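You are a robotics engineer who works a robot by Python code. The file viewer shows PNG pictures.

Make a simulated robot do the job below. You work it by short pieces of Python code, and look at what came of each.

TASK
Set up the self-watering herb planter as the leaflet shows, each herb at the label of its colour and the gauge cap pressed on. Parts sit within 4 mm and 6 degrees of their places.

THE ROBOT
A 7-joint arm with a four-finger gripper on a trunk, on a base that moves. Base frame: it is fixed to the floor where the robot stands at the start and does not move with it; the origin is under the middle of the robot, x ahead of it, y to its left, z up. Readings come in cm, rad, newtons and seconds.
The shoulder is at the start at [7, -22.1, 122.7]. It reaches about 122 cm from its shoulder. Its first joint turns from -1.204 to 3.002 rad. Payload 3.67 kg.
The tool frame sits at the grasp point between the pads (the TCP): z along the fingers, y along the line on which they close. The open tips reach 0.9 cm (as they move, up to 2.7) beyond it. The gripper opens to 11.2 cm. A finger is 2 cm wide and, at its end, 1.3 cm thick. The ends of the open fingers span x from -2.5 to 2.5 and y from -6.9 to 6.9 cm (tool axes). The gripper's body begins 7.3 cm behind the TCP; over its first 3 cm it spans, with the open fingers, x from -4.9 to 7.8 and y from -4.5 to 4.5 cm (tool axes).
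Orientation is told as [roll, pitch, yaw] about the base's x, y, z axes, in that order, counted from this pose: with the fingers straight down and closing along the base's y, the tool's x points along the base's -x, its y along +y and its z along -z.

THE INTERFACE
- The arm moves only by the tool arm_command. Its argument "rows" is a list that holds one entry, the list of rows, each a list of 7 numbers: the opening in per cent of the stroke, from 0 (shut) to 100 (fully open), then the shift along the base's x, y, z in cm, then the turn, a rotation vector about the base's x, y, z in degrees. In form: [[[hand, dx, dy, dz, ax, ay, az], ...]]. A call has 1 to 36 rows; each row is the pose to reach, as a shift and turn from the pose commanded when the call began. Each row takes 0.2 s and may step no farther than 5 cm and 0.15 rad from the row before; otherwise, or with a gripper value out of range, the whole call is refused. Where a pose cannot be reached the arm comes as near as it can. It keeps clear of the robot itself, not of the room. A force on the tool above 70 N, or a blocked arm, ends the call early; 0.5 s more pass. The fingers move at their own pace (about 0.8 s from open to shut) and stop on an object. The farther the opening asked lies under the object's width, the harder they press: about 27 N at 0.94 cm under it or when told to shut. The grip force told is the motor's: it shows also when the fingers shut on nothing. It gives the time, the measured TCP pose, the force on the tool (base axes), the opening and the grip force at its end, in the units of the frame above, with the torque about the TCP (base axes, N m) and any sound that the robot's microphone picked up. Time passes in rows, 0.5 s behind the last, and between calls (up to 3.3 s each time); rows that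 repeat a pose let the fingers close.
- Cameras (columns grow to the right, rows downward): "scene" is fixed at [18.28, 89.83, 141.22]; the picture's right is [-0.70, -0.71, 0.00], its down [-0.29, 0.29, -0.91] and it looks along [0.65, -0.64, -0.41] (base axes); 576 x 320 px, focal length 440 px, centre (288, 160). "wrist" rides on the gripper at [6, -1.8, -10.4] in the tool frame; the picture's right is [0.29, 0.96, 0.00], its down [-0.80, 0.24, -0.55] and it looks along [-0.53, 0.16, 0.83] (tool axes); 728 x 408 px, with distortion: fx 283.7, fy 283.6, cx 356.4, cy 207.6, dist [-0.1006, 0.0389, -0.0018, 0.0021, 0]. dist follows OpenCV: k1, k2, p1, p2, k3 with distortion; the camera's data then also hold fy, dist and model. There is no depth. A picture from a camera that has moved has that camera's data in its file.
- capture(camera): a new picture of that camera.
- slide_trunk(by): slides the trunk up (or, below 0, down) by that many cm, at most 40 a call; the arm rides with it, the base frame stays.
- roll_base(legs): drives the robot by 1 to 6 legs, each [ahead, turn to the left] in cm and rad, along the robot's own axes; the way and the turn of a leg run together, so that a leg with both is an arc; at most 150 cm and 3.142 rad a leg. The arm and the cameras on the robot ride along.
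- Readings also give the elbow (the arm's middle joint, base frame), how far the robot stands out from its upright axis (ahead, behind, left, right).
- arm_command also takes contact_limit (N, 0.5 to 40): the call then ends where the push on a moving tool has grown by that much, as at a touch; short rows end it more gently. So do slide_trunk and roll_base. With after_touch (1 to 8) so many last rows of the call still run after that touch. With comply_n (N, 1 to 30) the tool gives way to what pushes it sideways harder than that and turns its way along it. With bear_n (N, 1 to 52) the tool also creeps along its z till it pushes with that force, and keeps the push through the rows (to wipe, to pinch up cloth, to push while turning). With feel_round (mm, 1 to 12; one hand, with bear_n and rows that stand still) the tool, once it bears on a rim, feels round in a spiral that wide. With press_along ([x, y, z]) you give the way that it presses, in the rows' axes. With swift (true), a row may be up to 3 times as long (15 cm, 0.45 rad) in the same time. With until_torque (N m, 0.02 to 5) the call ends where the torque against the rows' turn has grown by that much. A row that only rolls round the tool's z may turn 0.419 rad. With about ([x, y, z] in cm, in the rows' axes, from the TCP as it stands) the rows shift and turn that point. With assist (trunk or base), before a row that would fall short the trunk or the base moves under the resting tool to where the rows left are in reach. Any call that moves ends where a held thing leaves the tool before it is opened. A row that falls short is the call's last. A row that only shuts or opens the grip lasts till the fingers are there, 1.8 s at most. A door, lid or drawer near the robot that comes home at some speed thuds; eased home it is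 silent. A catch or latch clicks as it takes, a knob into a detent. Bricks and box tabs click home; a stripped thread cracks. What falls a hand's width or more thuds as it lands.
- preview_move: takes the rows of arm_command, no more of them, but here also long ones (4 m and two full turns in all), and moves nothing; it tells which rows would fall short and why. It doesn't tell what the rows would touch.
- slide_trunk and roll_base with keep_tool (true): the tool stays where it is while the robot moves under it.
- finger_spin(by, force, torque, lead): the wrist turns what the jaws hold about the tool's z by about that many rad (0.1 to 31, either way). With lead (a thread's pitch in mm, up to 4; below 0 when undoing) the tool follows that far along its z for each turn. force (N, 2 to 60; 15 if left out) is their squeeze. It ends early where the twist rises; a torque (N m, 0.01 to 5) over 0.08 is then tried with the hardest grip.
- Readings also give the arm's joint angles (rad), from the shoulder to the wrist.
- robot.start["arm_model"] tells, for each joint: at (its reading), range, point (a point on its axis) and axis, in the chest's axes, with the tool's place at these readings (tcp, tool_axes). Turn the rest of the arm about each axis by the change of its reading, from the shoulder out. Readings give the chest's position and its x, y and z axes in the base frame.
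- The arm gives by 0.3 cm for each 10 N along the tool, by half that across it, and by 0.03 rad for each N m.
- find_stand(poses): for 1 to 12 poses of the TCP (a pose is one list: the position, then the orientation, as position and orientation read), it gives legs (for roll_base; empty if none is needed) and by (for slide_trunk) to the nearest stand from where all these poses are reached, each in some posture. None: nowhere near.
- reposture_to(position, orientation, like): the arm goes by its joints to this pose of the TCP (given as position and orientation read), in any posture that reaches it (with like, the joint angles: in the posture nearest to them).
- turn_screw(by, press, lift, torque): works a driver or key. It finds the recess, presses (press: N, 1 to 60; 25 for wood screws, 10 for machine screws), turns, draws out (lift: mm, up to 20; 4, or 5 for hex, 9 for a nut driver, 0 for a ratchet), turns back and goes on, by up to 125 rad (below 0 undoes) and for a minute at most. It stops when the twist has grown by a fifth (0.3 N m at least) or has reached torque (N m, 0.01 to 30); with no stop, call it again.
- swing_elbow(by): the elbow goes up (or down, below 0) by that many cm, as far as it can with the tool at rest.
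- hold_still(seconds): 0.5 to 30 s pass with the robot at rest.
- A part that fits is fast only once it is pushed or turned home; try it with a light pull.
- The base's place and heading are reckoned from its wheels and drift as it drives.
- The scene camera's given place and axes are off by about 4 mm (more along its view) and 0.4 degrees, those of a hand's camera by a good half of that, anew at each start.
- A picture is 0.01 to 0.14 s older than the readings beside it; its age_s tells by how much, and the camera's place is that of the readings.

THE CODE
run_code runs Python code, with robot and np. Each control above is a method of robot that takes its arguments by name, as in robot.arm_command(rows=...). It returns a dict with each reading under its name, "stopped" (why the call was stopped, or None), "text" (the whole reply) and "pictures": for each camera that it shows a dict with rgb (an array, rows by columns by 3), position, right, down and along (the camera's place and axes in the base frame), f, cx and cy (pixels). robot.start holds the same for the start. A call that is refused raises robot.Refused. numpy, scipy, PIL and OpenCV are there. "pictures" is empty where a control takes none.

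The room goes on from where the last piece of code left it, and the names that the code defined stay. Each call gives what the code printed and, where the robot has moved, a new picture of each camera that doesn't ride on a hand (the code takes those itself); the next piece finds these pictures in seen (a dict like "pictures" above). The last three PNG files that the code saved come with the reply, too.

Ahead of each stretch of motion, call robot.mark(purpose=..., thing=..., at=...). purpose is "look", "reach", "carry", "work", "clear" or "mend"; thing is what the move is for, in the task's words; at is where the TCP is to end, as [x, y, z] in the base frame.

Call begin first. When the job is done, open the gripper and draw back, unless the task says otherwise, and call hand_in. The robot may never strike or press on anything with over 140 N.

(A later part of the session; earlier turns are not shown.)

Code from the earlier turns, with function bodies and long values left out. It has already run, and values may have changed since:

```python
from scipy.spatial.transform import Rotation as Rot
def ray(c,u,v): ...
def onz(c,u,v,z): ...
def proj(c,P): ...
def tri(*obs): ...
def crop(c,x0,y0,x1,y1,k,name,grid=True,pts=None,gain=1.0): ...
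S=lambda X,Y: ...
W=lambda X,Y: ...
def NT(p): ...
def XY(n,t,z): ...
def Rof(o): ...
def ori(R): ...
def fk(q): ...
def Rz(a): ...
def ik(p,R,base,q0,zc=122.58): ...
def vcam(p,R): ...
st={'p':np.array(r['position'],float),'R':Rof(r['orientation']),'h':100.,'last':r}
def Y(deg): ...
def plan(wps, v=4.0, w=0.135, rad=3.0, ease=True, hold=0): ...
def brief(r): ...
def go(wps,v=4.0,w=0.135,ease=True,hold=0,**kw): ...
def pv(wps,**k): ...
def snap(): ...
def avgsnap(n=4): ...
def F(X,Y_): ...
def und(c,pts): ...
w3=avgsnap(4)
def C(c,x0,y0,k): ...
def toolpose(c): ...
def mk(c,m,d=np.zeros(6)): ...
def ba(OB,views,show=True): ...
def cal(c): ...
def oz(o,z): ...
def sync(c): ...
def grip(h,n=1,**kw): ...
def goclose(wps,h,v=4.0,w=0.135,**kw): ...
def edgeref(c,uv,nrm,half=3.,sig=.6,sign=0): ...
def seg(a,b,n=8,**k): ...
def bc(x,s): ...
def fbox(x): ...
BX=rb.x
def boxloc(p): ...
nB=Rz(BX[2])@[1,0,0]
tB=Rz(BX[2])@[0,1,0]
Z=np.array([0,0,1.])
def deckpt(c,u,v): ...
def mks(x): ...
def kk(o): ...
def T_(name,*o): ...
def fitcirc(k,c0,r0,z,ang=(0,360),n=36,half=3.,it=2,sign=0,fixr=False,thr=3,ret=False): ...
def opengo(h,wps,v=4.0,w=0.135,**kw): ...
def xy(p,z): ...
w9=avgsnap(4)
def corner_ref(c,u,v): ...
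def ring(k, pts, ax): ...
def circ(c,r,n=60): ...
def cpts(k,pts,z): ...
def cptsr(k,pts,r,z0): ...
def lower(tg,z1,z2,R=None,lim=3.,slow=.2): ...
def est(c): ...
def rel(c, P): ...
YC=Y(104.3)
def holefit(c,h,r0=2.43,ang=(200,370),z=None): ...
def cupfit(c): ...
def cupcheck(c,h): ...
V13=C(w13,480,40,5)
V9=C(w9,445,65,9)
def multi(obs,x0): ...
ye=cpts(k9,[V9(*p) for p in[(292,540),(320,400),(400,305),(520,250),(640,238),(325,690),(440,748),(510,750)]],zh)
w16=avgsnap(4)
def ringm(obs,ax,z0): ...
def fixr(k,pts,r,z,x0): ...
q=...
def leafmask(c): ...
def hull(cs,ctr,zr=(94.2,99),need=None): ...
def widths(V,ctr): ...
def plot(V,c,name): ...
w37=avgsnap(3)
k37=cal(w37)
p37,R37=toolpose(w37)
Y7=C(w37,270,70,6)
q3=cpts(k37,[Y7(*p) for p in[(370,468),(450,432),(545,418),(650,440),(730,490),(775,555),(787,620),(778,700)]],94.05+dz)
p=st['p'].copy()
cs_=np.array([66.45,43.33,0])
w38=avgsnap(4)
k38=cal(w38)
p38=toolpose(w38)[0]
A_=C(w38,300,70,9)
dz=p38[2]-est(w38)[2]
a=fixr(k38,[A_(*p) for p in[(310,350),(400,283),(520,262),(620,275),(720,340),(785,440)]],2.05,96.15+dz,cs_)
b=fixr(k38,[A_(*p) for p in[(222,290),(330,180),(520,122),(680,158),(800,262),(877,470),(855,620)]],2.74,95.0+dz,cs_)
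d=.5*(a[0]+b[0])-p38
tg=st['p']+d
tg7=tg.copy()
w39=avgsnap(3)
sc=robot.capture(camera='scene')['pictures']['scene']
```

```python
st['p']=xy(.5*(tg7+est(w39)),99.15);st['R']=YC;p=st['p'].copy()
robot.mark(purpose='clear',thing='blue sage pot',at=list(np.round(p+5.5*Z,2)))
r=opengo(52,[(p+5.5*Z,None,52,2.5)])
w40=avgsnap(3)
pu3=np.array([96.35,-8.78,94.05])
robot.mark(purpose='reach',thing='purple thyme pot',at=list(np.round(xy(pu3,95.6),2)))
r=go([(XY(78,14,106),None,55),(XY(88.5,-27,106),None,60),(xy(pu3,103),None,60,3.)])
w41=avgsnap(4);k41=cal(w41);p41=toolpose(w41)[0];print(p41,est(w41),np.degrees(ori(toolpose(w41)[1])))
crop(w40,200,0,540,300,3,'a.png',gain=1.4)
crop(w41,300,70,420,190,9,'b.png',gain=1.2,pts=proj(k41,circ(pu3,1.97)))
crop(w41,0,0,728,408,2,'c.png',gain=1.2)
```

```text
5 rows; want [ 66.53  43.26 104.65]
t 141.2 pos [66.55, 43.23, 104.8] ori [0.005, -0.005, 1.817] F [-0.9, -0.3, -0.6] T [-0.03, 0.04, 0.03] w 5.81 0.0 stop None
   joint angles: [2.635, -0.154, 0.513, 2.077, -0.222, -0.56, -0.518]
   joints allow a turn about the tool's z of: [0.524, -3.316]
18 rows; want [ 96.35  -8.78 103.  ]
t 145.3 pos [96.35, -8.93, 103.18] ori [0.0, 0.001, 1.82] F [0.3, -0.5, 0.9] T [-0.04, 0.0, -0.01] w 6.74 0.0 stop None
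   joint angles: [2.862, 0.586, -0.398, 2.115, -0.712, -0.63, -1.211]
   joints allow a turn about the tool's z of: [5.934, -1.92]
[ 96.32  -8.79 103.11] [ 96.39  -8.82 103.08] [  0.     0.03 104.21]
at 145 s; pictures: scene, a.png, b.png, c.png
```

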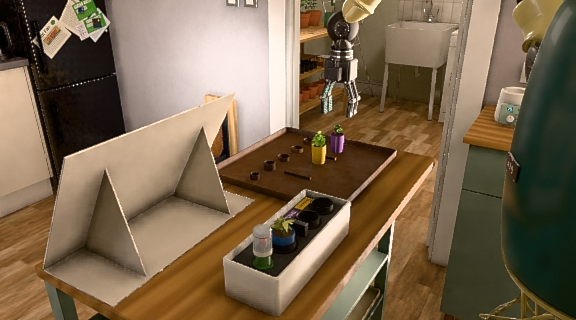

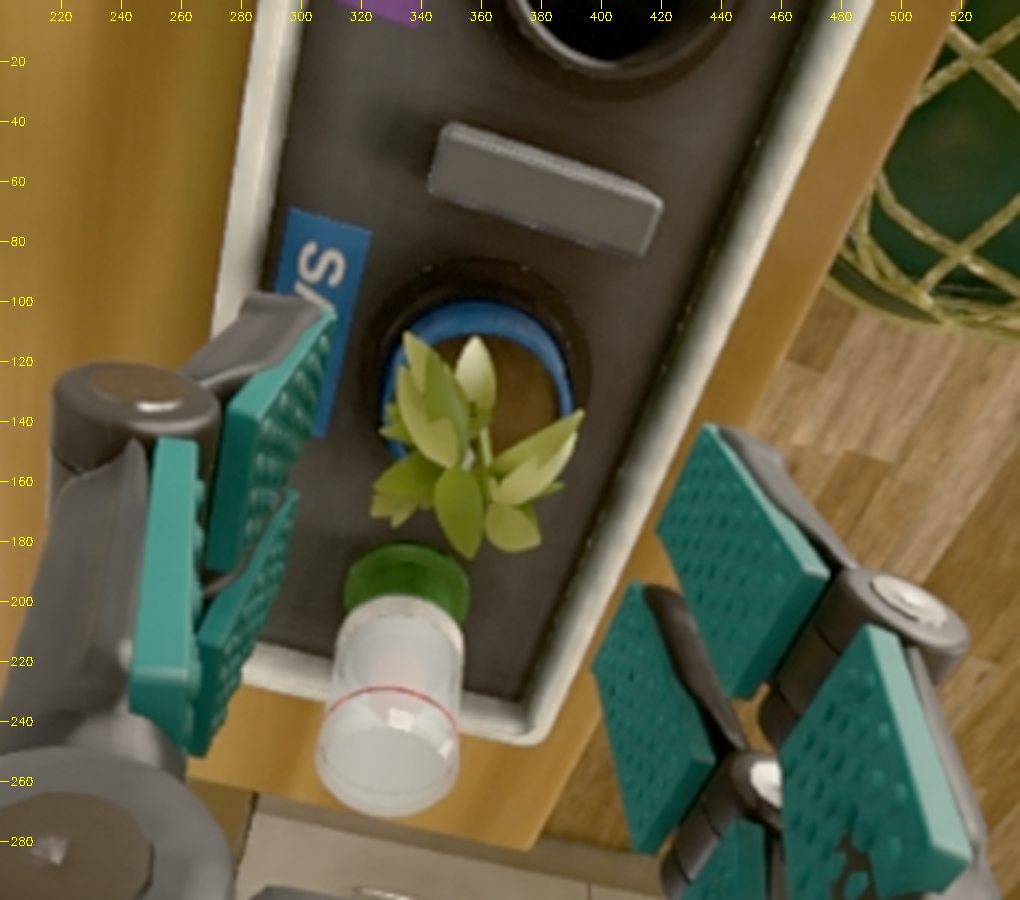

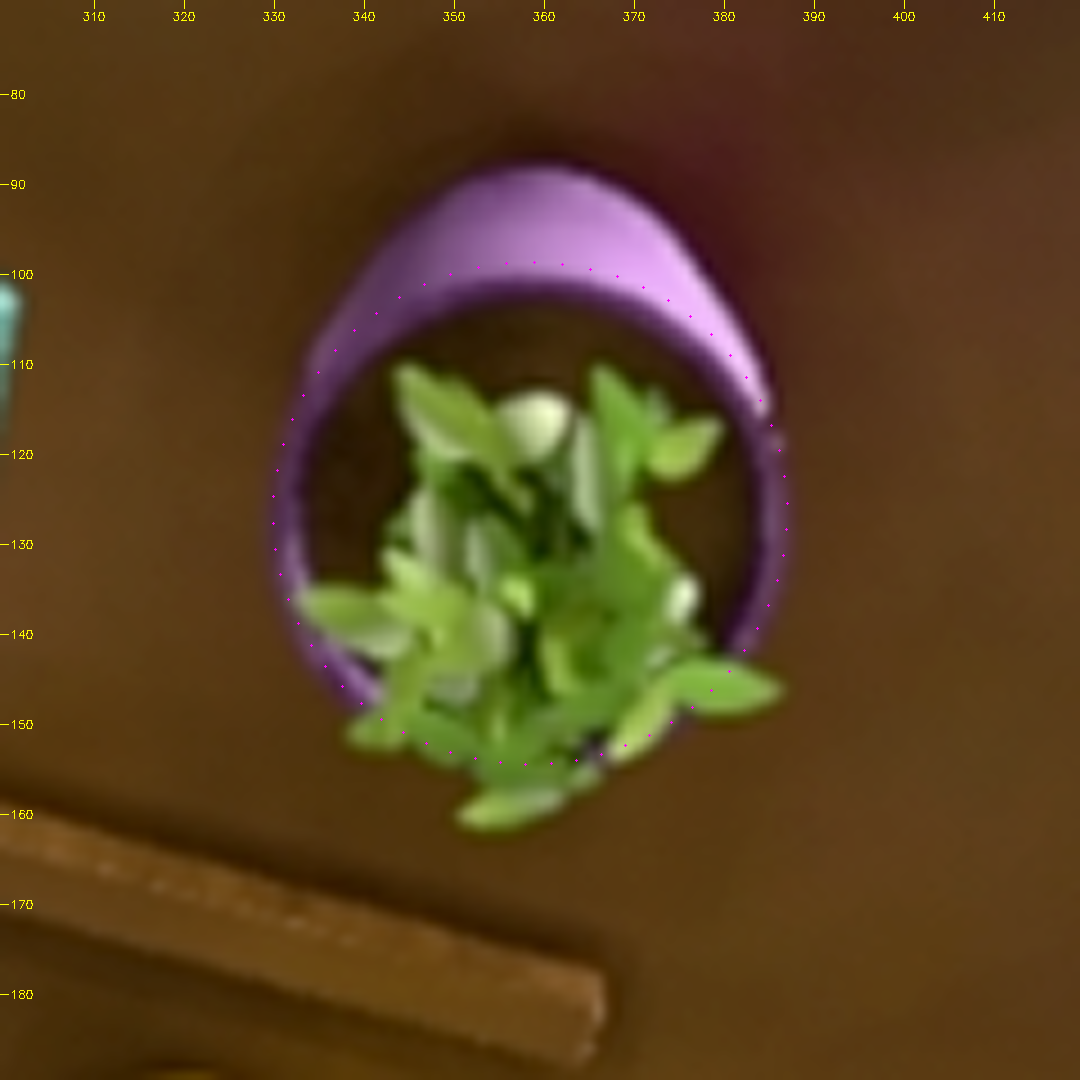

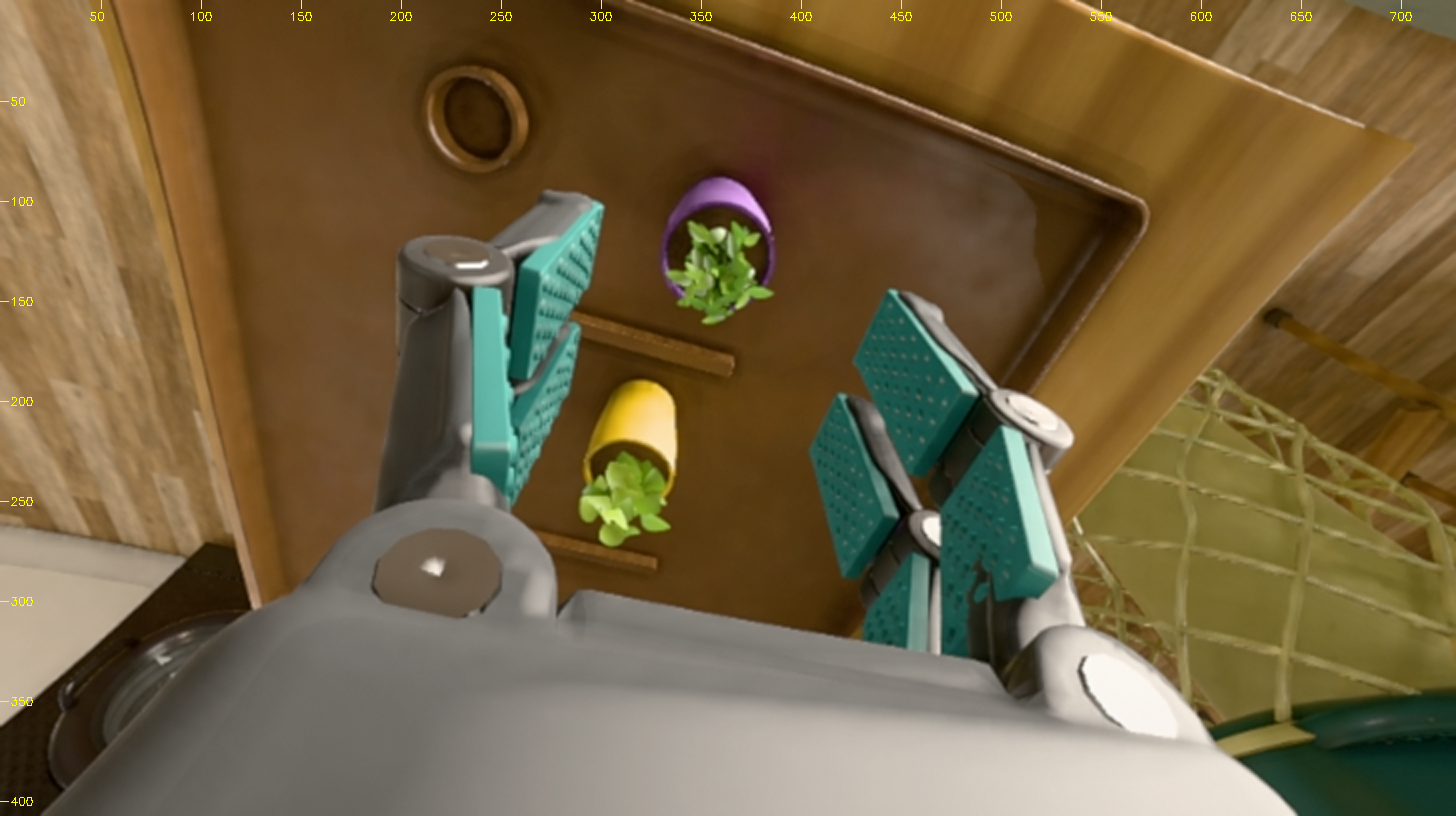

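```python
B_=C(w41,300,70,9);dz=p41[2]-est(w41)[2]
q=cpts(k41,[B_(*p) for p in[(270,500),(300,385),(380,320),(470,285),(560,275),(660,305),(745,385),(790,500),(765,620),(290,610),(345,700)]],94.05+dz);print(q-p41)
tp=[T_('r',B_(783,690),V13(646,335)),T_('l',B_(297,597),V13(330,330))]
for z in(95,95.8,96.5):
    print(z,[np.round((Rz(-BX[2])@(onz(k41,*B_(*p)[1:],z)-q))[:2],2) for p in[(783,690),(297,597),(345,738),(722,425),(400,365),(457,818)]])
print([Rz(-BX[2])@(t-q) for t in tp])
Vy=hull([w41,w9,w3,w16],ye,zr=(94.3,98.5));print(len(Vy),Vy[:,2].max());widths(Vy,ye);plot(Vy,ye,'a.png')
crop(w41,280,180,350,285,10,'b.png')
```

```text
[96.32 -8.71  1.98] [ 15.45 -53.36  94.07] [ 0.01  0.08 -0.01 -0.05 -0.01  0.   -0.    0.03 -0.01 -0.03 -0.01]
[-0.    0.08 -9.03]
r [94.64 -9.35 96.21] [ 89.1 -33.3  96.2] [0.1, 0.1]
l [97.66 -7.8  95.8 ] [ 92.4 -32.6  95.8] [0.21, 0.21]
95 [array([-2.1 ,  0.31]), array([1.6 , 0.64]), array([0.98, 1.62]), array([-1.01, -1.46]), array([ 1.31, -1.22]), array([-0.02,  2.02])]
95.8 [array([-1.92,  0.03]), array([1.61, 0.35]), array([1.01, 1.29]), array([-0.88, -1.66]), array([ 1.33, -1.43]), array([0.06, 1.67])]
96.5 [array([-1.77, -0.21]), array([1.62, 0.09]), array([1.05, 0.99]), array([-0.77, -1.83]), array([ 1.35, -1.61]), array([0.13, 1.36])]
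[array([-1.79, -0.2 ,  2.14]), array([1.52, 0.55, 1.73])]
45574 98.45999999999991
50 -2.06 1.9
57 -1.99 1.99
64 -2.02 2.06
71 -2.03 2.1
78 -2.0 2.13
85 -1.94 2.14
92 -1.98 2.11
99 -2.31 2.05
106 -2.61 1.96
113 -2.87 2.03
120 -3.12 2.14
127 -3.36 2.23
134 -3.54 2.31
141 -3.67 2.35
148 -3.75 2.36
155 -3.77 2.33
162 -3.74 2.27
at 145 s; pictures: a.png, b.png
```

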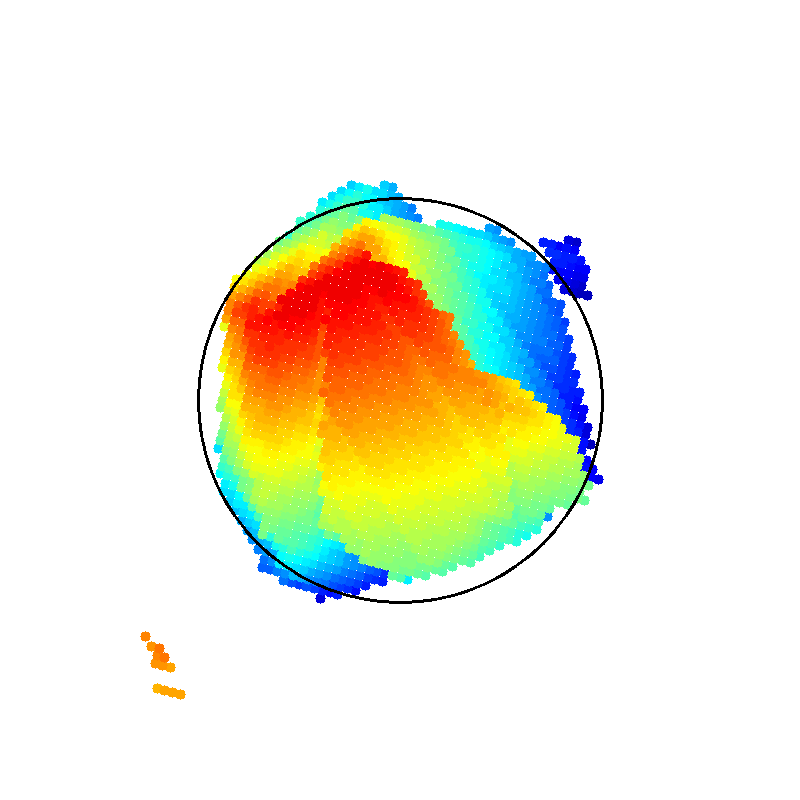

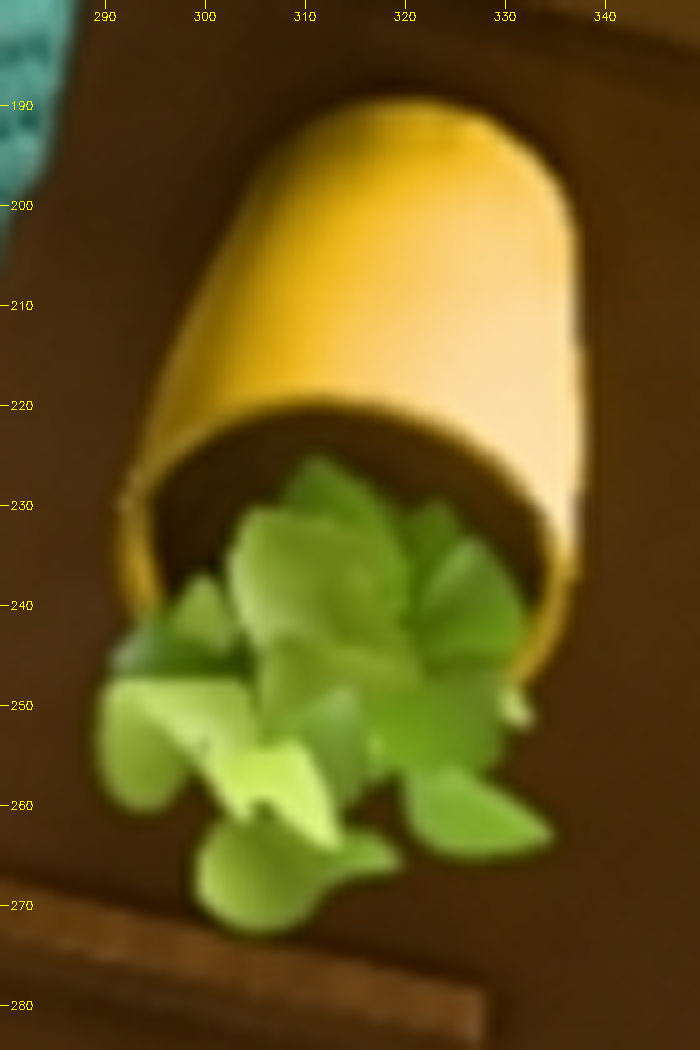

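```python
tg=st['p']+np.array([0,0.06,0]);ct_=np.array([68.68,34.6,0])
r=go([(xy(tg,98),None,56),(xy(tg,95.45),None,50,1.5)],v=2.2)
if not r['stopped'] and abs(r['ft_force'][2])<3:
    r=grip(28)
    if 3.75<r['gripper_width']<4.1:
        p=st['p'].copy()
        robot.mark(purpose='carry',thing='purple thyme pot',at=list(np.round(xy(ct_,99.15),2)))
        r=go([(p+2.5*Z,None,None,2.),(XY(85,-30,104),None),(XY(78,-6,107),None),(xy(ct_-2.5*tB,106.3),None),(xy(ct_,104),None,None,2.)])
w42=avgsnap(4);k42=cal(w42);p42=toolpose(w42)[0];print(p42,est(w42),np.degrees(ori(toolpose(w42)[1])))
crop(w42,300,70,420,190,9,'a.png',gain=1.8,pts=proj(k42,circ(xy(ct_,96.15),2.04)))
```

```text
6 rows; want [96.35 -8.72 95.45]
t 146.9 pos [96.29, -8.76, 95.67] ori [0.004, 0.001, 1.82] F [-0.8, 0.1, -0.4] T [0.02, -0.04, 0.02] w 5.56 0.0 stop None
   joint angles: [2.702, 0.606, -0.386, 2.11, -0.756, -0.485, -1.173]
   joints allow a turn about the tool's z of: [5.934, -2.269]
t 147.8 pos [96.32, -8.77, 95.68] ori [0.004, -0.001, 1.82] F [0.6, 0.3, 0.7] T [0.03, 0.0, -0.03] w 3.78 15.6 stop None
   mean force: [-0.23, -0.21, 0.26]
   joint angles: [2.704, 0.607, -0.386, 2.11, -0.756, -0.485, -1.175]
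   joints allow a turn about the tool's z of: [5.934, -2.269]
18 rows; want [ 68.68  34.6  104.  ]
t 151.9 pos [68.61, 34.57, 104.06] ori [0.004, 0.001, 1.82] F [-0.6, -0.1, 0.4] T [-0.02, -0.01, 0.02] w 3.78 15.8 stop None
   joint angles: [2.677, -0.066, 0.422, 2.229, -0.276, -0.48, -0.578]
   joints allow a turn about the tool's z of: [1.047, -3.316]
[ 68.59  34.66 104.12] [ 68.65  34.65 104.03] [  0.3    0.06 104.29]
at 152 s; pictures: scene, a.png
```

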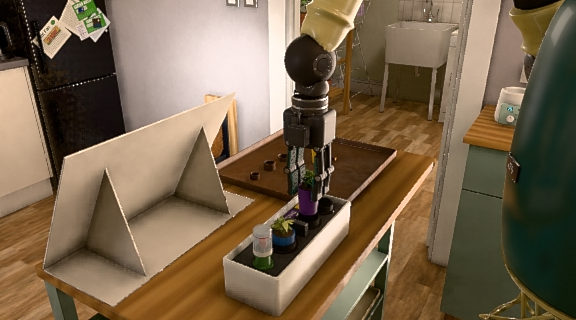

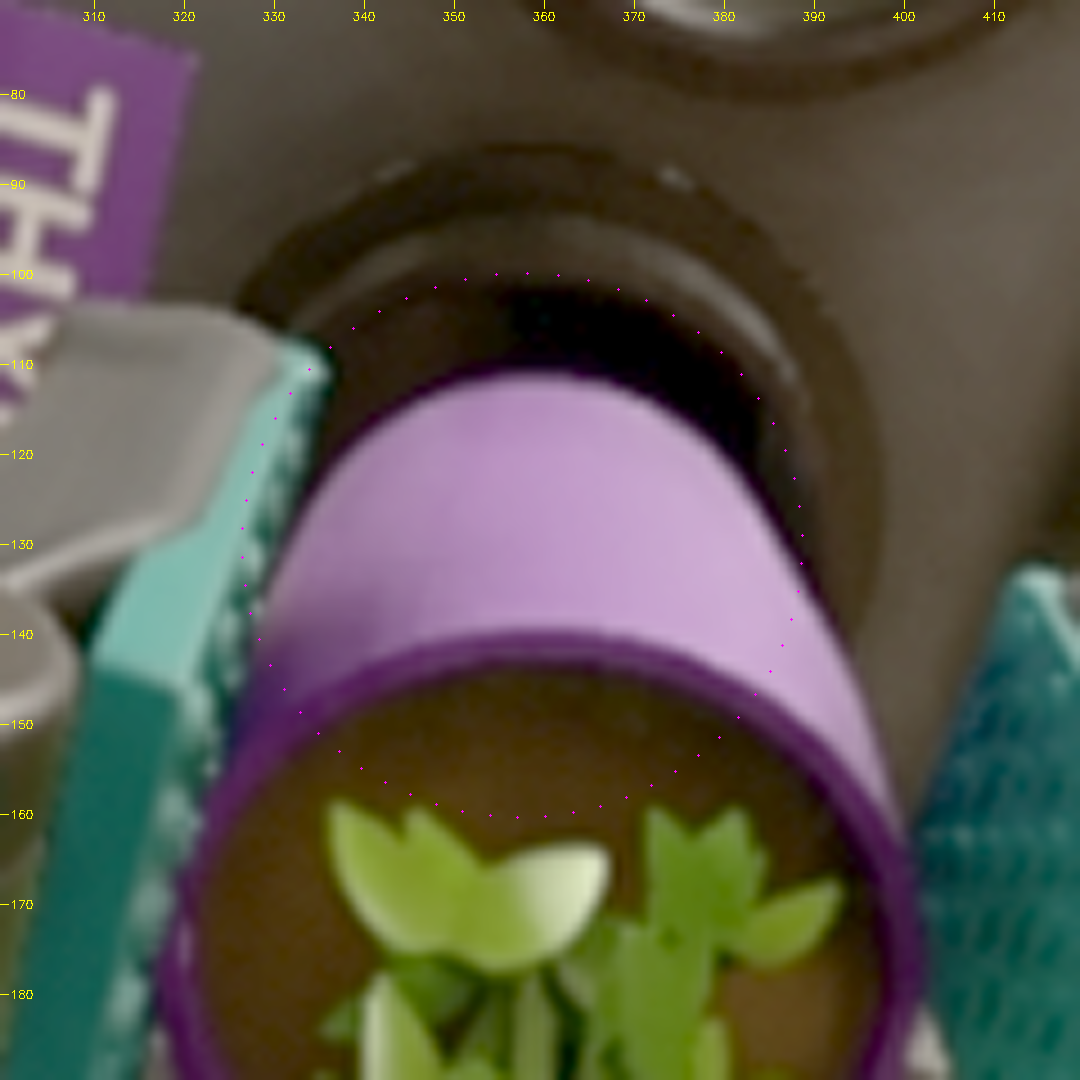

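```python
A_=C(w42,300,70,9);dz=p42[2]-est(w42)[2]
a=fixr(k42,[A_(*p) for p in[(335,352),(420,298),(530,284),(630,298),(720,355),(785,450)]],2.05,96.15+dz,ct_);print(a[0]-p42,a[1])
b=fixr(k42,[A_(*p) for p in[(238,295),(340,192),(525,142),(690,178),(810,285),(885,490),(862,630)]],2.74,95.0+dz,ct_);print(b[0]-p42,b[1])
pb=fixr(k42,[A_(*p) for p in[(400,410),(535,370),(670,410)]],1.72,p42[2]-7.02,ct_);print('pot foot',pb[0]-p42)
d=.5*(a[0]+b[0])-.5*(p42+pb[0]);d[2]=0;print(d)
assert np.linalg.norm(d)<.3
tg=st['p']+d;tg8=tg.copy()
r=go([(xy(tg,103.3),None,None,.4),(xy(tg,99.8),None,None,.5),(xy(tg,98.7),None,None,.2)],contact_limit=3)
w43=avgsnap(3);print(toolpose(w43)[0],est(w43))
crop(w43,270,70,450,270,5,'a.png',gain=1.5)
```

```text
[ 0.05 -0.03 -7.88] [-0.    0.01 -0.02  0.01  0.01 -0.  ]
[ 0.03 -0.05 -9.03] [-0.02  0.03  0.01  0.02 -0.04 -0.01  0.03]
pot foot [-0.03 -0.01 -7.02]
[ 0.06 -0.04  0.  ]
16 rows; want [68.74 34.56 98.7 ]
t 155.3 pos [68.8, 34.55, 99.2] ori [0.003, -0.001, 1.82] F [-0.2, -1.0, 0.9] T [0.03, -0.03, 0.0] w 3.78 15.9 stop stopped in row 15: the force on the tool changed by as much as was asked; the commanded pose now lies on the row's line, as far along as the tool got
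   joint angles: [2.594, -0.113, 0.391, 2.232, -0.291, -0.377, -0.565]
   joints allow a turn about the tool's z of: [0.873, -3.316]
   stopped in row 15: the force on the tool changed by as much as was asked; the commanded pose now lies on the row's line, as far along as the tool got
[68.93 34.45 99.04] [68.91 34.54 99.06]
at 155 s; pictures: scene, a.png
```

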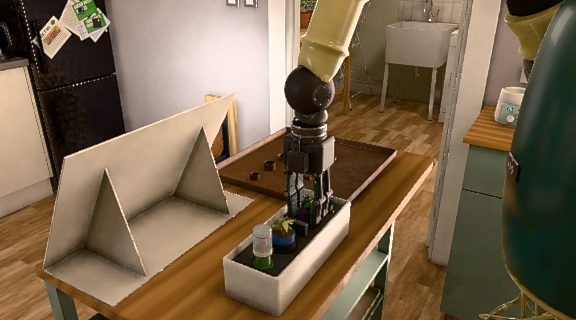

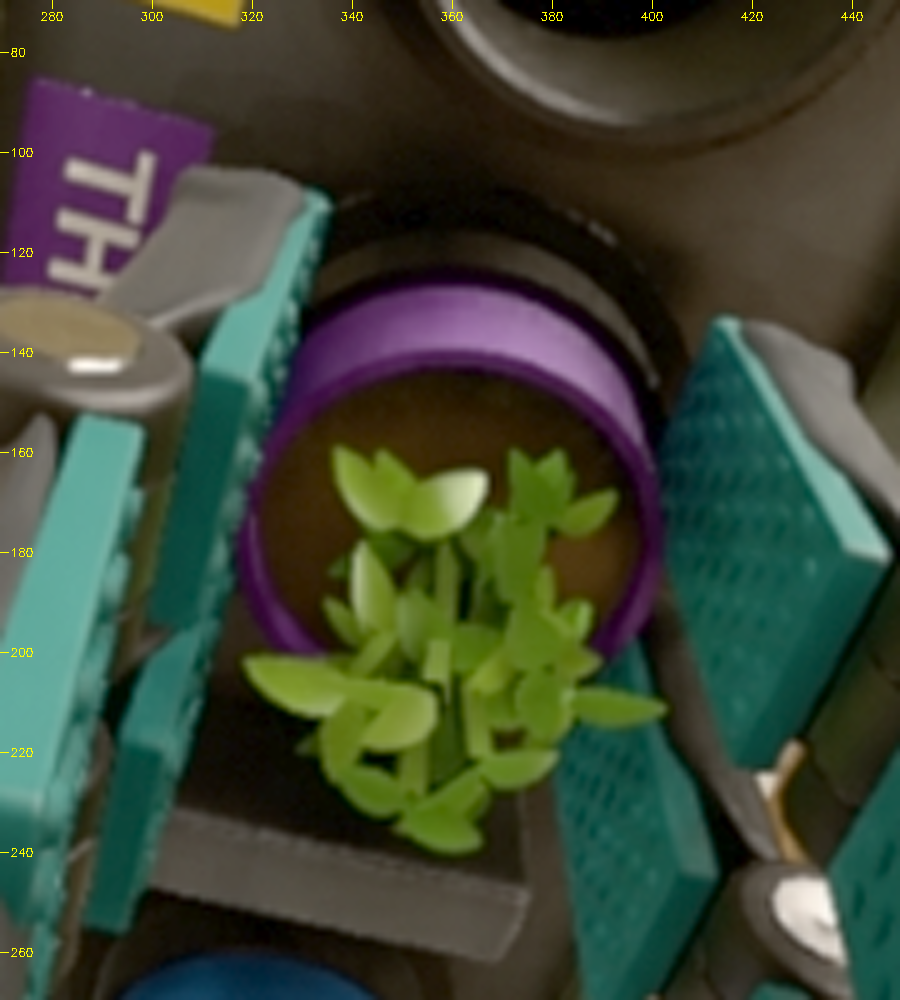

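```python
st['p']=xy(.5*(tg8+est(w43)),99.05);st['R']=YC;p=st['p'].copy()
robot.mark(purpose='clear',thing='purple thyme pot',at=list(np.round(p+5.8*Z,2)))
r=opengo(50,[(p+5.8*Z,None,50,2.5)])
ye3=np.array([94.7,1.39,94.05])
robot.mark(purpose='reach',thing='yellow parsley pot',at=list(np.round(xy(ye3,95.5),2)))
r=go([(XY(78,8,106),None,55),(XY(89,-17.5,106),None,60),(xy(ye3,103),None,60,3.)])
w44=avgsnap(4);k44=cal(w44);p44=toolpose(w44)[0];print(p44,est(w44),np.degrees(ori(toolpose(w44)[1])))
crop(w44,300,70,420,190,9,'b.png',gain=1.1,pts=proj(k44,circ(ye3,1.97)))
```

```text
5 rows; want [ 68.82  34.55 104.85]
t 157.4 pos [68.79, 34.45, 104.95] ori [0.003, -0.001, 1.82] F [0.4, -0.1, 0.1] T [-0.02, 0.02, -0.01] w 5.6 0.0 stop None
   joint angles: [2.69, -0.056, 0.426, 2.229, -0.278, -0.496, -0.576]
   joints allow a turn about the tool's z of: [1.047, -3.316]
13 rows; want [ 94.7    1.39 103.  ]
t 160.4 pos [94.67, 1.22, 103.16] ori [0.004, -0.005, 1.816] F [0.0, 0.0, 0.3] T [-0.01, 0.02, 0.0] w 6.72 0.1 stop None
   joint angles: [2.756, 0.483, -0.22, 2.138, -0.642, -0.593, -1.077]
   joints allow a turn about the tool's z of: [4.363, -2.443]
[ 94.62   1.34 103.03] [ 94.69   1.32 103.03] [  0.11  -0.23 104.15]
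at 160 s; pictures: scene, b.png
```

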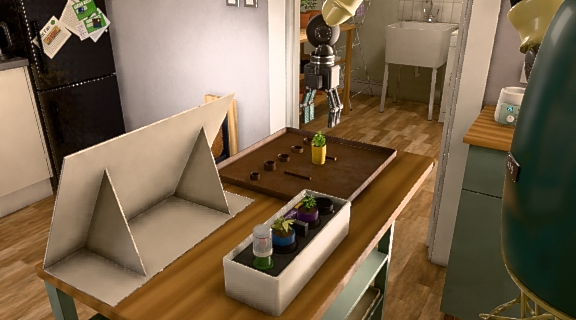

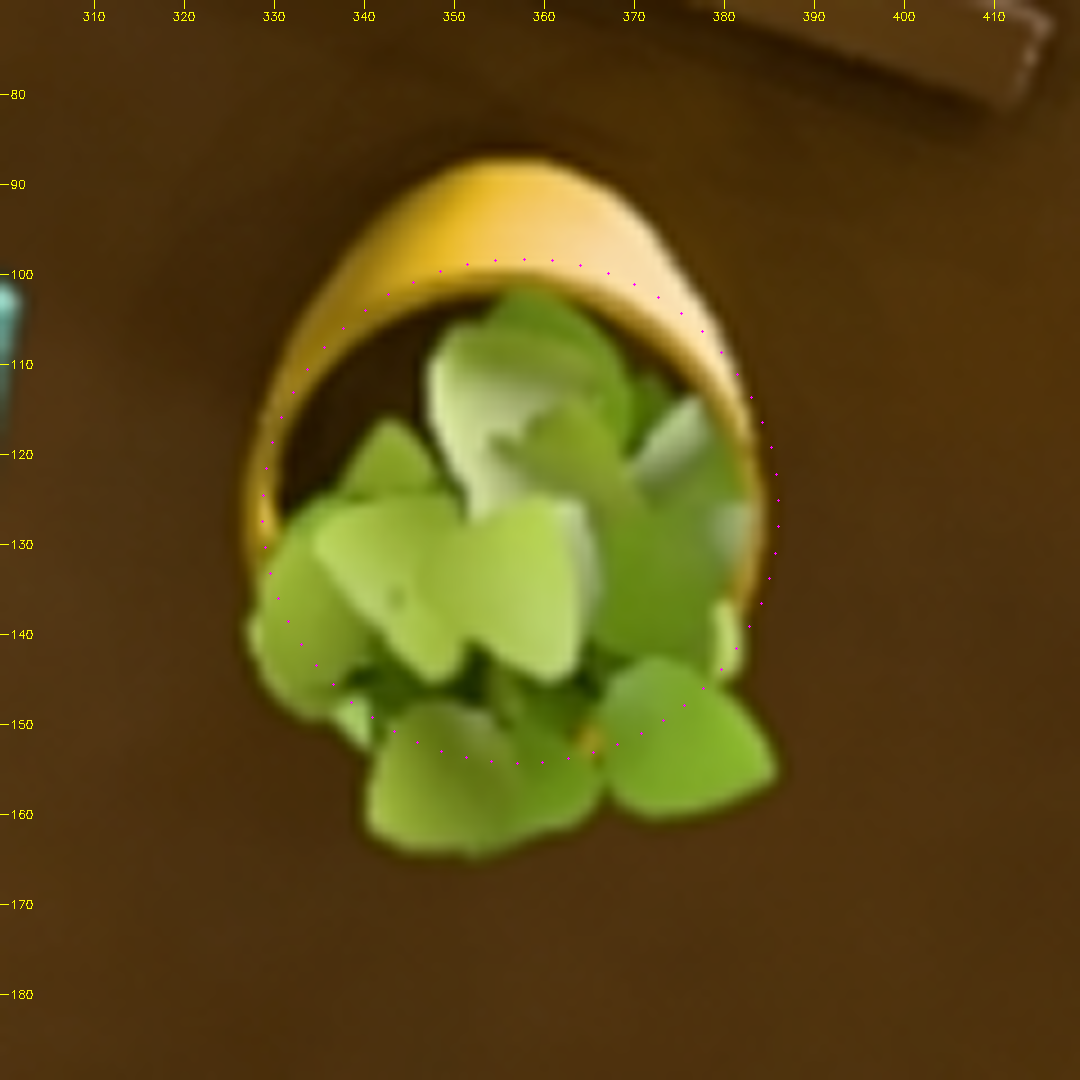

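```python
B_=C(w44,300,70,9);dz=p44[2]-est(w44)[2];E41=C(w41,280,180,10)
q=cpts(k44,[B_(*p) for p in[(245,500),(270,405),(335,325),(430,282),(520,270),(620,295),(710,370),(766,490),(750,610),(255,590)]],94.05+dz);print(q-p44)
tp=[T_('r',B_(777,772),E41(553,833),V9(885,700)),T_('l',B_(247,632),E41(100,700)),T_('r2',B_(740,670),E41(530,722)),T_('r3',B_(745,530),E41(528,625))]
print([Rz(-BX[2])@(t-q) for t in tp])
Vy=hull([w44,w41,w9,w3,w16],q,zr=(94.4,98.5));print(len(Vy),Vy[:,2].max());widths(Vy,q);plot(Vy,q,'a.png')
```

```text
[94.75  1.54  2.  ] [ 16.46 -43.04  94.04] [-0.    0.02  0.03 -0.02 -0.01 -0.   -0.02  0.02  0.   -0.02]
[ 0.14  0.19 -8.98]
r [92.7   1.22 96.37] [ 89.9 -22.6  96.4] [0.15, 0.09, 0.23]
l [96.25  2.67 95.53] [ 93.7 -22.1  95.5] [0.02, 0.02]
r2 [92.97  1.15 95.36] [ 90.2 -22.8  95.4] [0.0, 0.0]
r3 [93.48  0.27 95.26] [ 90.4 -23.7  95.3] [0.01, 0.01]
[array([-2.07,  0.2 ,  2.33]), array([1.73, 0.73, 1.49]), array([-1.82,  0.06,  1.32]), array([-1.55, -0.91,  1.22])]
43653 98.47999999999992
50 -2.1 1.79
57 -2.02 1.91
64 -1.94 1.99
71 -1.9 2.05
78 -1.89 2.1
85 -1.85 2.12
92 -1.79 2.12
99 -1.73 2.09
106 -1.76 2.03
113 -1.8 1.94
120 -1.82 1.91
127 -1.85 1.96
134 -1.87 1.98
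141 -1.93 2.04
148 -1.97 2.08
155 -1.99 2.09
162 -2.0 2.07
at 160 s; pictures: a.png
```

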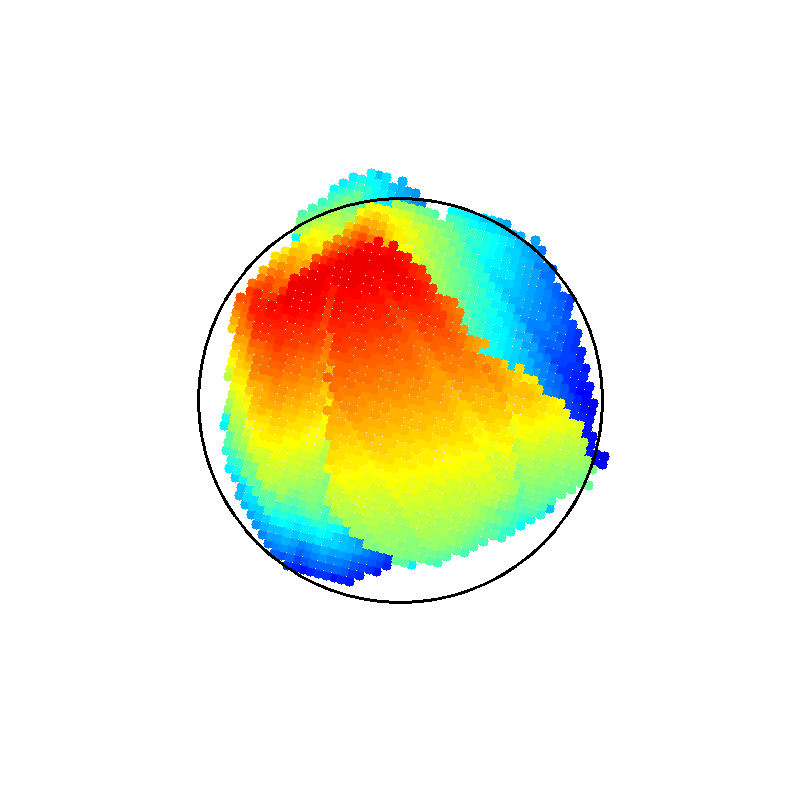

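```python
tg=st['p']+np.array([0.11,0.15,0]);cp_=np.array([70.17,28.75,0])
r=go([(xy(tg,98),None,56),(xy(tg,95.5),None,50,1.5)],v=2.2)
if not r['stopped'] and abs(r['ft_force'][2])<3:
    r=grip(28)
    if 3.7<r['gripper_width']<4.05:
        p=st['p'].copy()
        robot.mark(purpose='carry',thing='yellow parsley pot',at=list(np.round(xy(cp_,99.1),2)))
        r=go([(p+2.5*Z,None,None,2.),(XY(87.5,-17,103),None),(XY(80,-3,106.5),None),(xy(cp_-2.5*tB+1*nB,106),None),(xy(cp_,104),None,None,2.)])
w45=avgsnap(4);k45=cal(w45);p45=toolpose(w45)[0];print(p45,est(w45),np.degrees(ori(toolpose(w45)[1])))
crop(w45,300,70,420,190,9,'a.png',gain=1.8,pts=proj(k45,circ(xy(cp_,96.15),2.04)))
```

```text
6 rows; want [94.81  1.54 95.5 ]
t 162.5 pos [94.64, 1.48, 95.67] ori [0.0, -0.002, 1.816] F [0.4, -0.2, -0.1] T [-0.03, -0.01, 0.02] w 5.56 0.0 stop None
   joint angles: [2.599, 0.475, -0.218, 2.133, -0.681, -0.442, -1.04]
   joints allow a turn about the tool's z of: [5.76, -2.443]
t 163.1 pos [94.66, 1.44, 95.65] ori [0.0, -0.002, 1.816] F [-0.4, 0.7, 0.7] T [0.01, -0.05, 0.02] w 3.87 15.8 stop None
   mean force: [0.22, -0.03, 0.45]
   joint angles: [2.599, 0.475, -0.218, 2.131, -0.681, -0.44, -1.04]
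   joints allow a turn about the tool's z of: [5.76, -2.443]
14 rows; want [ 70.17  28.75 104.  ]
t 166.4 pos [70.25, 28.94, 104.15] ori [0.0, -0.002, 1.816] F [-0.6, 0.9, -0.9] T [-0.04, 0.0, -0.02] w 3.83 16.0 stop None
   joint angles: [2.712, -0.003, 0.342, 2.318, -0.328, -0.435, -0.613]
   joints allow a turn about the tool's z of: [1.571, -3.142]
[ 70.2   28.87 104.17] [ 70.28  28.94 104.1 ] [  0.04  -0.15 104.06]
at 166 s; pictures: scene, a.png
```

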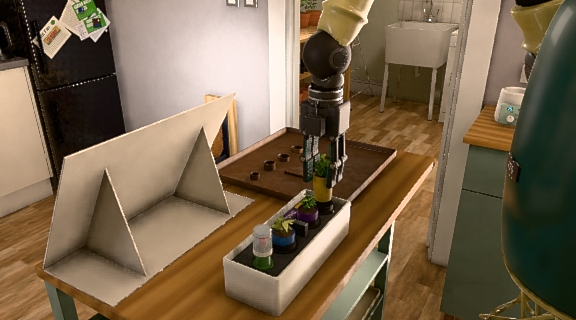

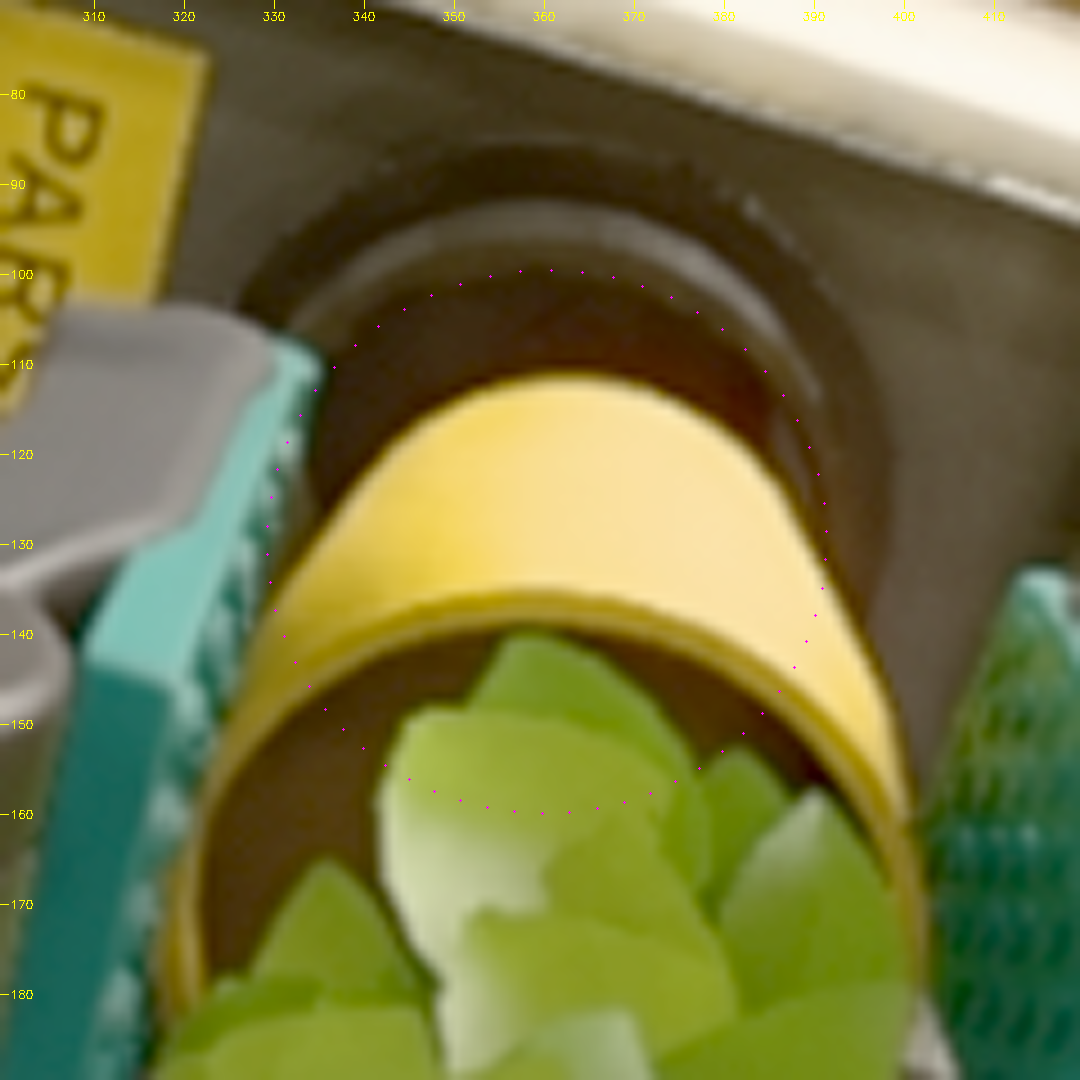

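```python
A_=C(w45,300,70,9);dz=p45[2]-est(w45)[2];R45=toolpose(w45)[1]
a=fixr(k45,[A_(*p) for p in[(335,365),(430,297),(545,275),(650,292),(740,350),(805,450)]],2.05,96.15+dz,cp_);print(a[0]-p45,a[1])
b=fixr(k45,[A_(*p) for p in[(240,295),(345,188),(540,135),(700,172),(825,285),(893,480),(875,610)]],2.74,95.0+dz,cp_);print(b[0]-p45,b[1])
pb=fixr(k45,[A_(*p) for p in[(430,412),(500,380),(578,371),(660,385),(730,425)]],1.72,p45[2]-7.02,cp_);print('foot',pb[0]-p45,pb[1])
pt=fixr(k45,[A_(*p) for p in[(158,950),(185,810),(270,690),(400,613),(540,589),(690,615),(820,700),(905,820),(928,930)]],1.97,p45[2]-1.52,cp_);print('top',pt[0]-p45,pt[1])
A2=C(w42,300,70,9)
print('thyme foot',fixr(k42,[A2(*p) for p in[(400,410),(460,381),(535,370),(610,381),(670,410)]],1.72,p42[2]-7.02,ct_)[0]-p42)
print('thyme top',fixr(k42,[A2(*p) for p in[(160,980),(195,830),(280,720),(400,652),(545,628),(690,655),(815,735),(900,850),(922,960)]],1.97,p42[2]-1.52,ct_)[0]-p42)
crop(w45,290,90,430,270,6,'a.png',gain=1.2,pts=np.r_[proj(k45,circ(pt[0],1.97)),proj(k45,circ(pb[0],1.72))])
sc=robot.capture(camera='scene')['pictures']['scene'];crop(sc,290,135,360,225,11,'b.png',gain=1.5)
```

```text
[-0.02 -0.09 -7.95] [-0.01  0.   -0.01  0.01  0.   -0.01]
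[ 0.02 -0.07 -9.1 ] [-0.01  0.02  0.01  0.01 -0.03 -0.01  0.03]
foot [-0.22 -0.11 -7.02] [ 0.    0.   -0.01  0.    0.  ]
top [ 0.07 -0.14 -1.52] [-0.   -0.01  0.    0.01  0.    0.   -0.02 -0.    0.01]
thyme foot [-0.03 -0.01 -7.02]
thyme top [-0.04  0.02 -1.52]
at 166 s; pictures: a.png, b.png
```

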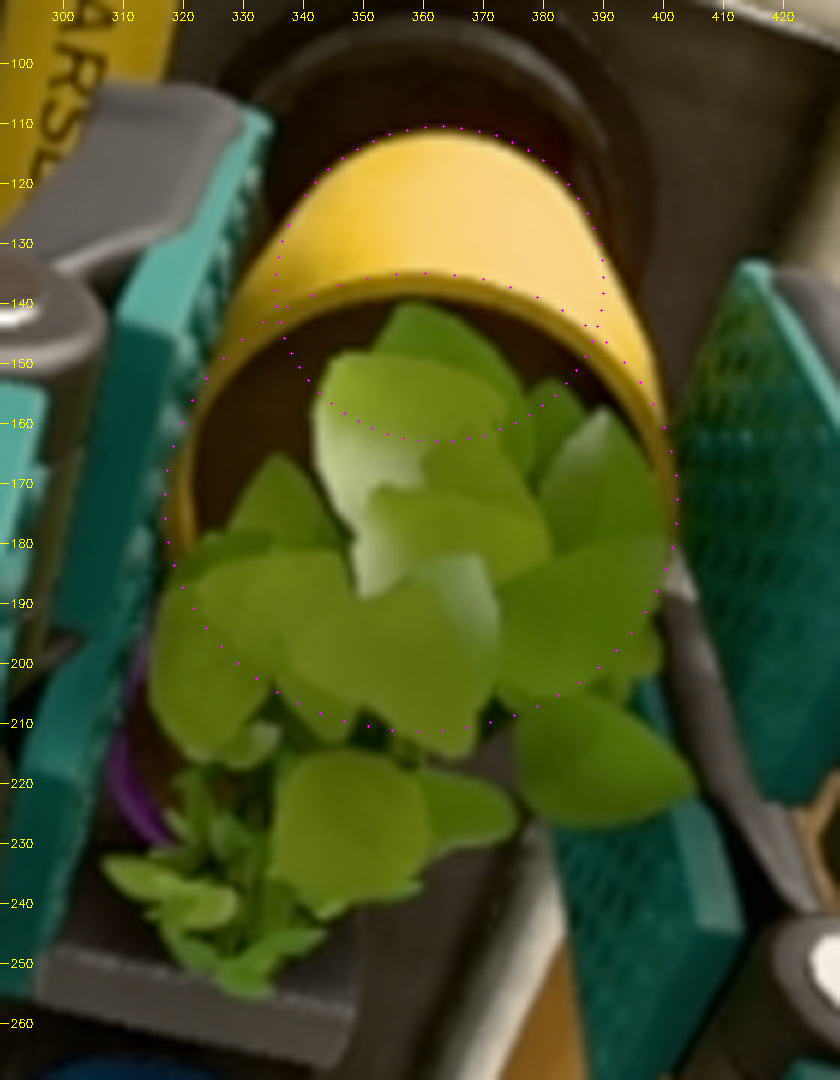

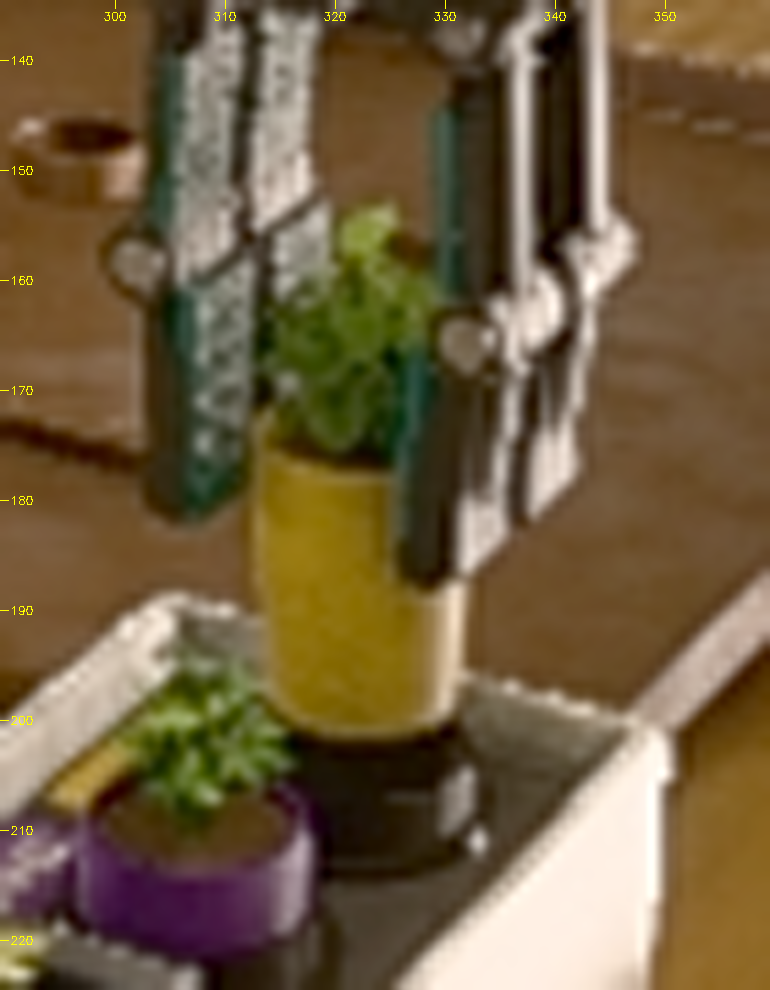

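```python
ax=pb[0]-pt[0];ax/=np.linalg.norm(ax);rv=np.cross(ax,-Z);Rc=Rot.from_rotvec(rv*.95).as_matrix();print(np.degrees(rv))
mid=Rc@(.5*(pb[0]+pt[0])-p45);d=.5*(a[0]+b[0])-p45-mid;d[2]=0;print(mid,d)
tg=st['p']+d;tg9=tg.copy();Rn=Rc@st['R']
r=go([(xy(tg,103.4),Rn,None,.25),(xy(tg,99.8),None,None,.5),(xy(tg,98.6),None,None,.2)],contact_limit=3)
w46=avgsnap(3);print(toolpose(w46)[0],est(w46))
crop(w46,270,70,450,270,5,'a.png',gain=1.5)
```

```text
[-0.34 -2.95  0.  ]
[ 0.13 -0.15 -4.27] [-0.13  0.07  0.  ]
18 rows; want [70.04 28.82 98.6 ]
t 170.1 pos [69.9, 28.74, 99.34] ori [-0.044, 0.016, 1.814] F [0.2, -0.2, 0.3] T [-0.01, 0.05, -0.01] w 3.83 15.7 stop stopped in row 16: the force on the tool changed by as much as was asked; the commanded pose now lies on the row's line, as far along as the tool got
   joint angles: [2.642, -0.108, 0.311, 2.335, -0.344, -0.29, -0.572]
   joints allow a turn about the tool's z of: [1.222, -3.316]
   stopped in row 16: the force on the tool changed by as much as was asked; the commanded pose now lies on the row's line, as far along as the tool got
[69.85 28.83 99.22] [69.92 28.83 99.22]
at 170 s; pictures: scene, a.png
```

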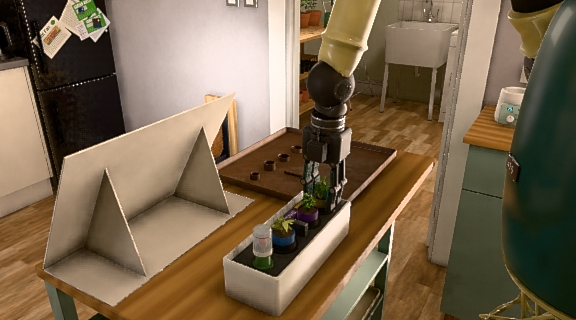

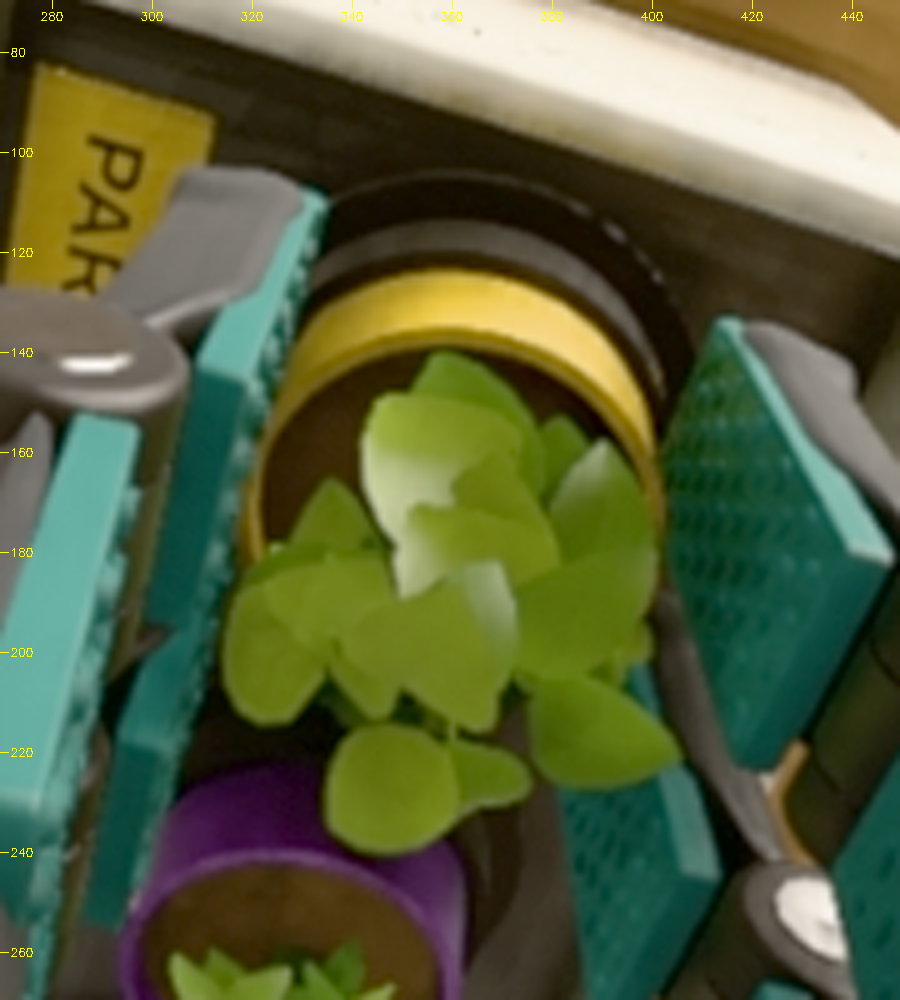

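```python
st['p']=xy(.5*(tg9+est(w46)),99.22);st['R']=Rn;p=st['p'].copy()
end=XY(75.5,11,114)
robot.mark(purpose='clear',thing='herb planter',at=list(np.round(end,2)))
r=opengo(50,[(p+6*Z-.2*nB,None,52,2.5),(end,YC,100,3.)])
w47=avgsnap(5);k47=cal(w47);print(toolpose(w47)[0],est(w47))
crop(w47,260,60,460,310,5,'a.png',gain=1.4)
sc=robot.capture(camera='scene')['pictures']['scene'];crop(sc,215,165,365,320,8,'b.png',gain=1.4)
```

```text
8 rows; want [ 70.15  30.01 114.  ]
t 172.4 pos [70.18, 29.88, 114.13] ori [-0.005, -0.001, 1.813] F [-0.1, 0.6, 0.3] T [0.01, -0.02, -0.02] w 11.15 0.0 stop None
   joint angles: [2.864, 0.077, 0.403, 2.258, -0.29, -0.67, -0.625]
   joints allow a turn about the tool's z of: [4.189, -3.142]
[ 70.18  29.86 114.  ] [ 70.23  29.91 114.01]
at 172 s; pictures: scene, a.png, b.png
```

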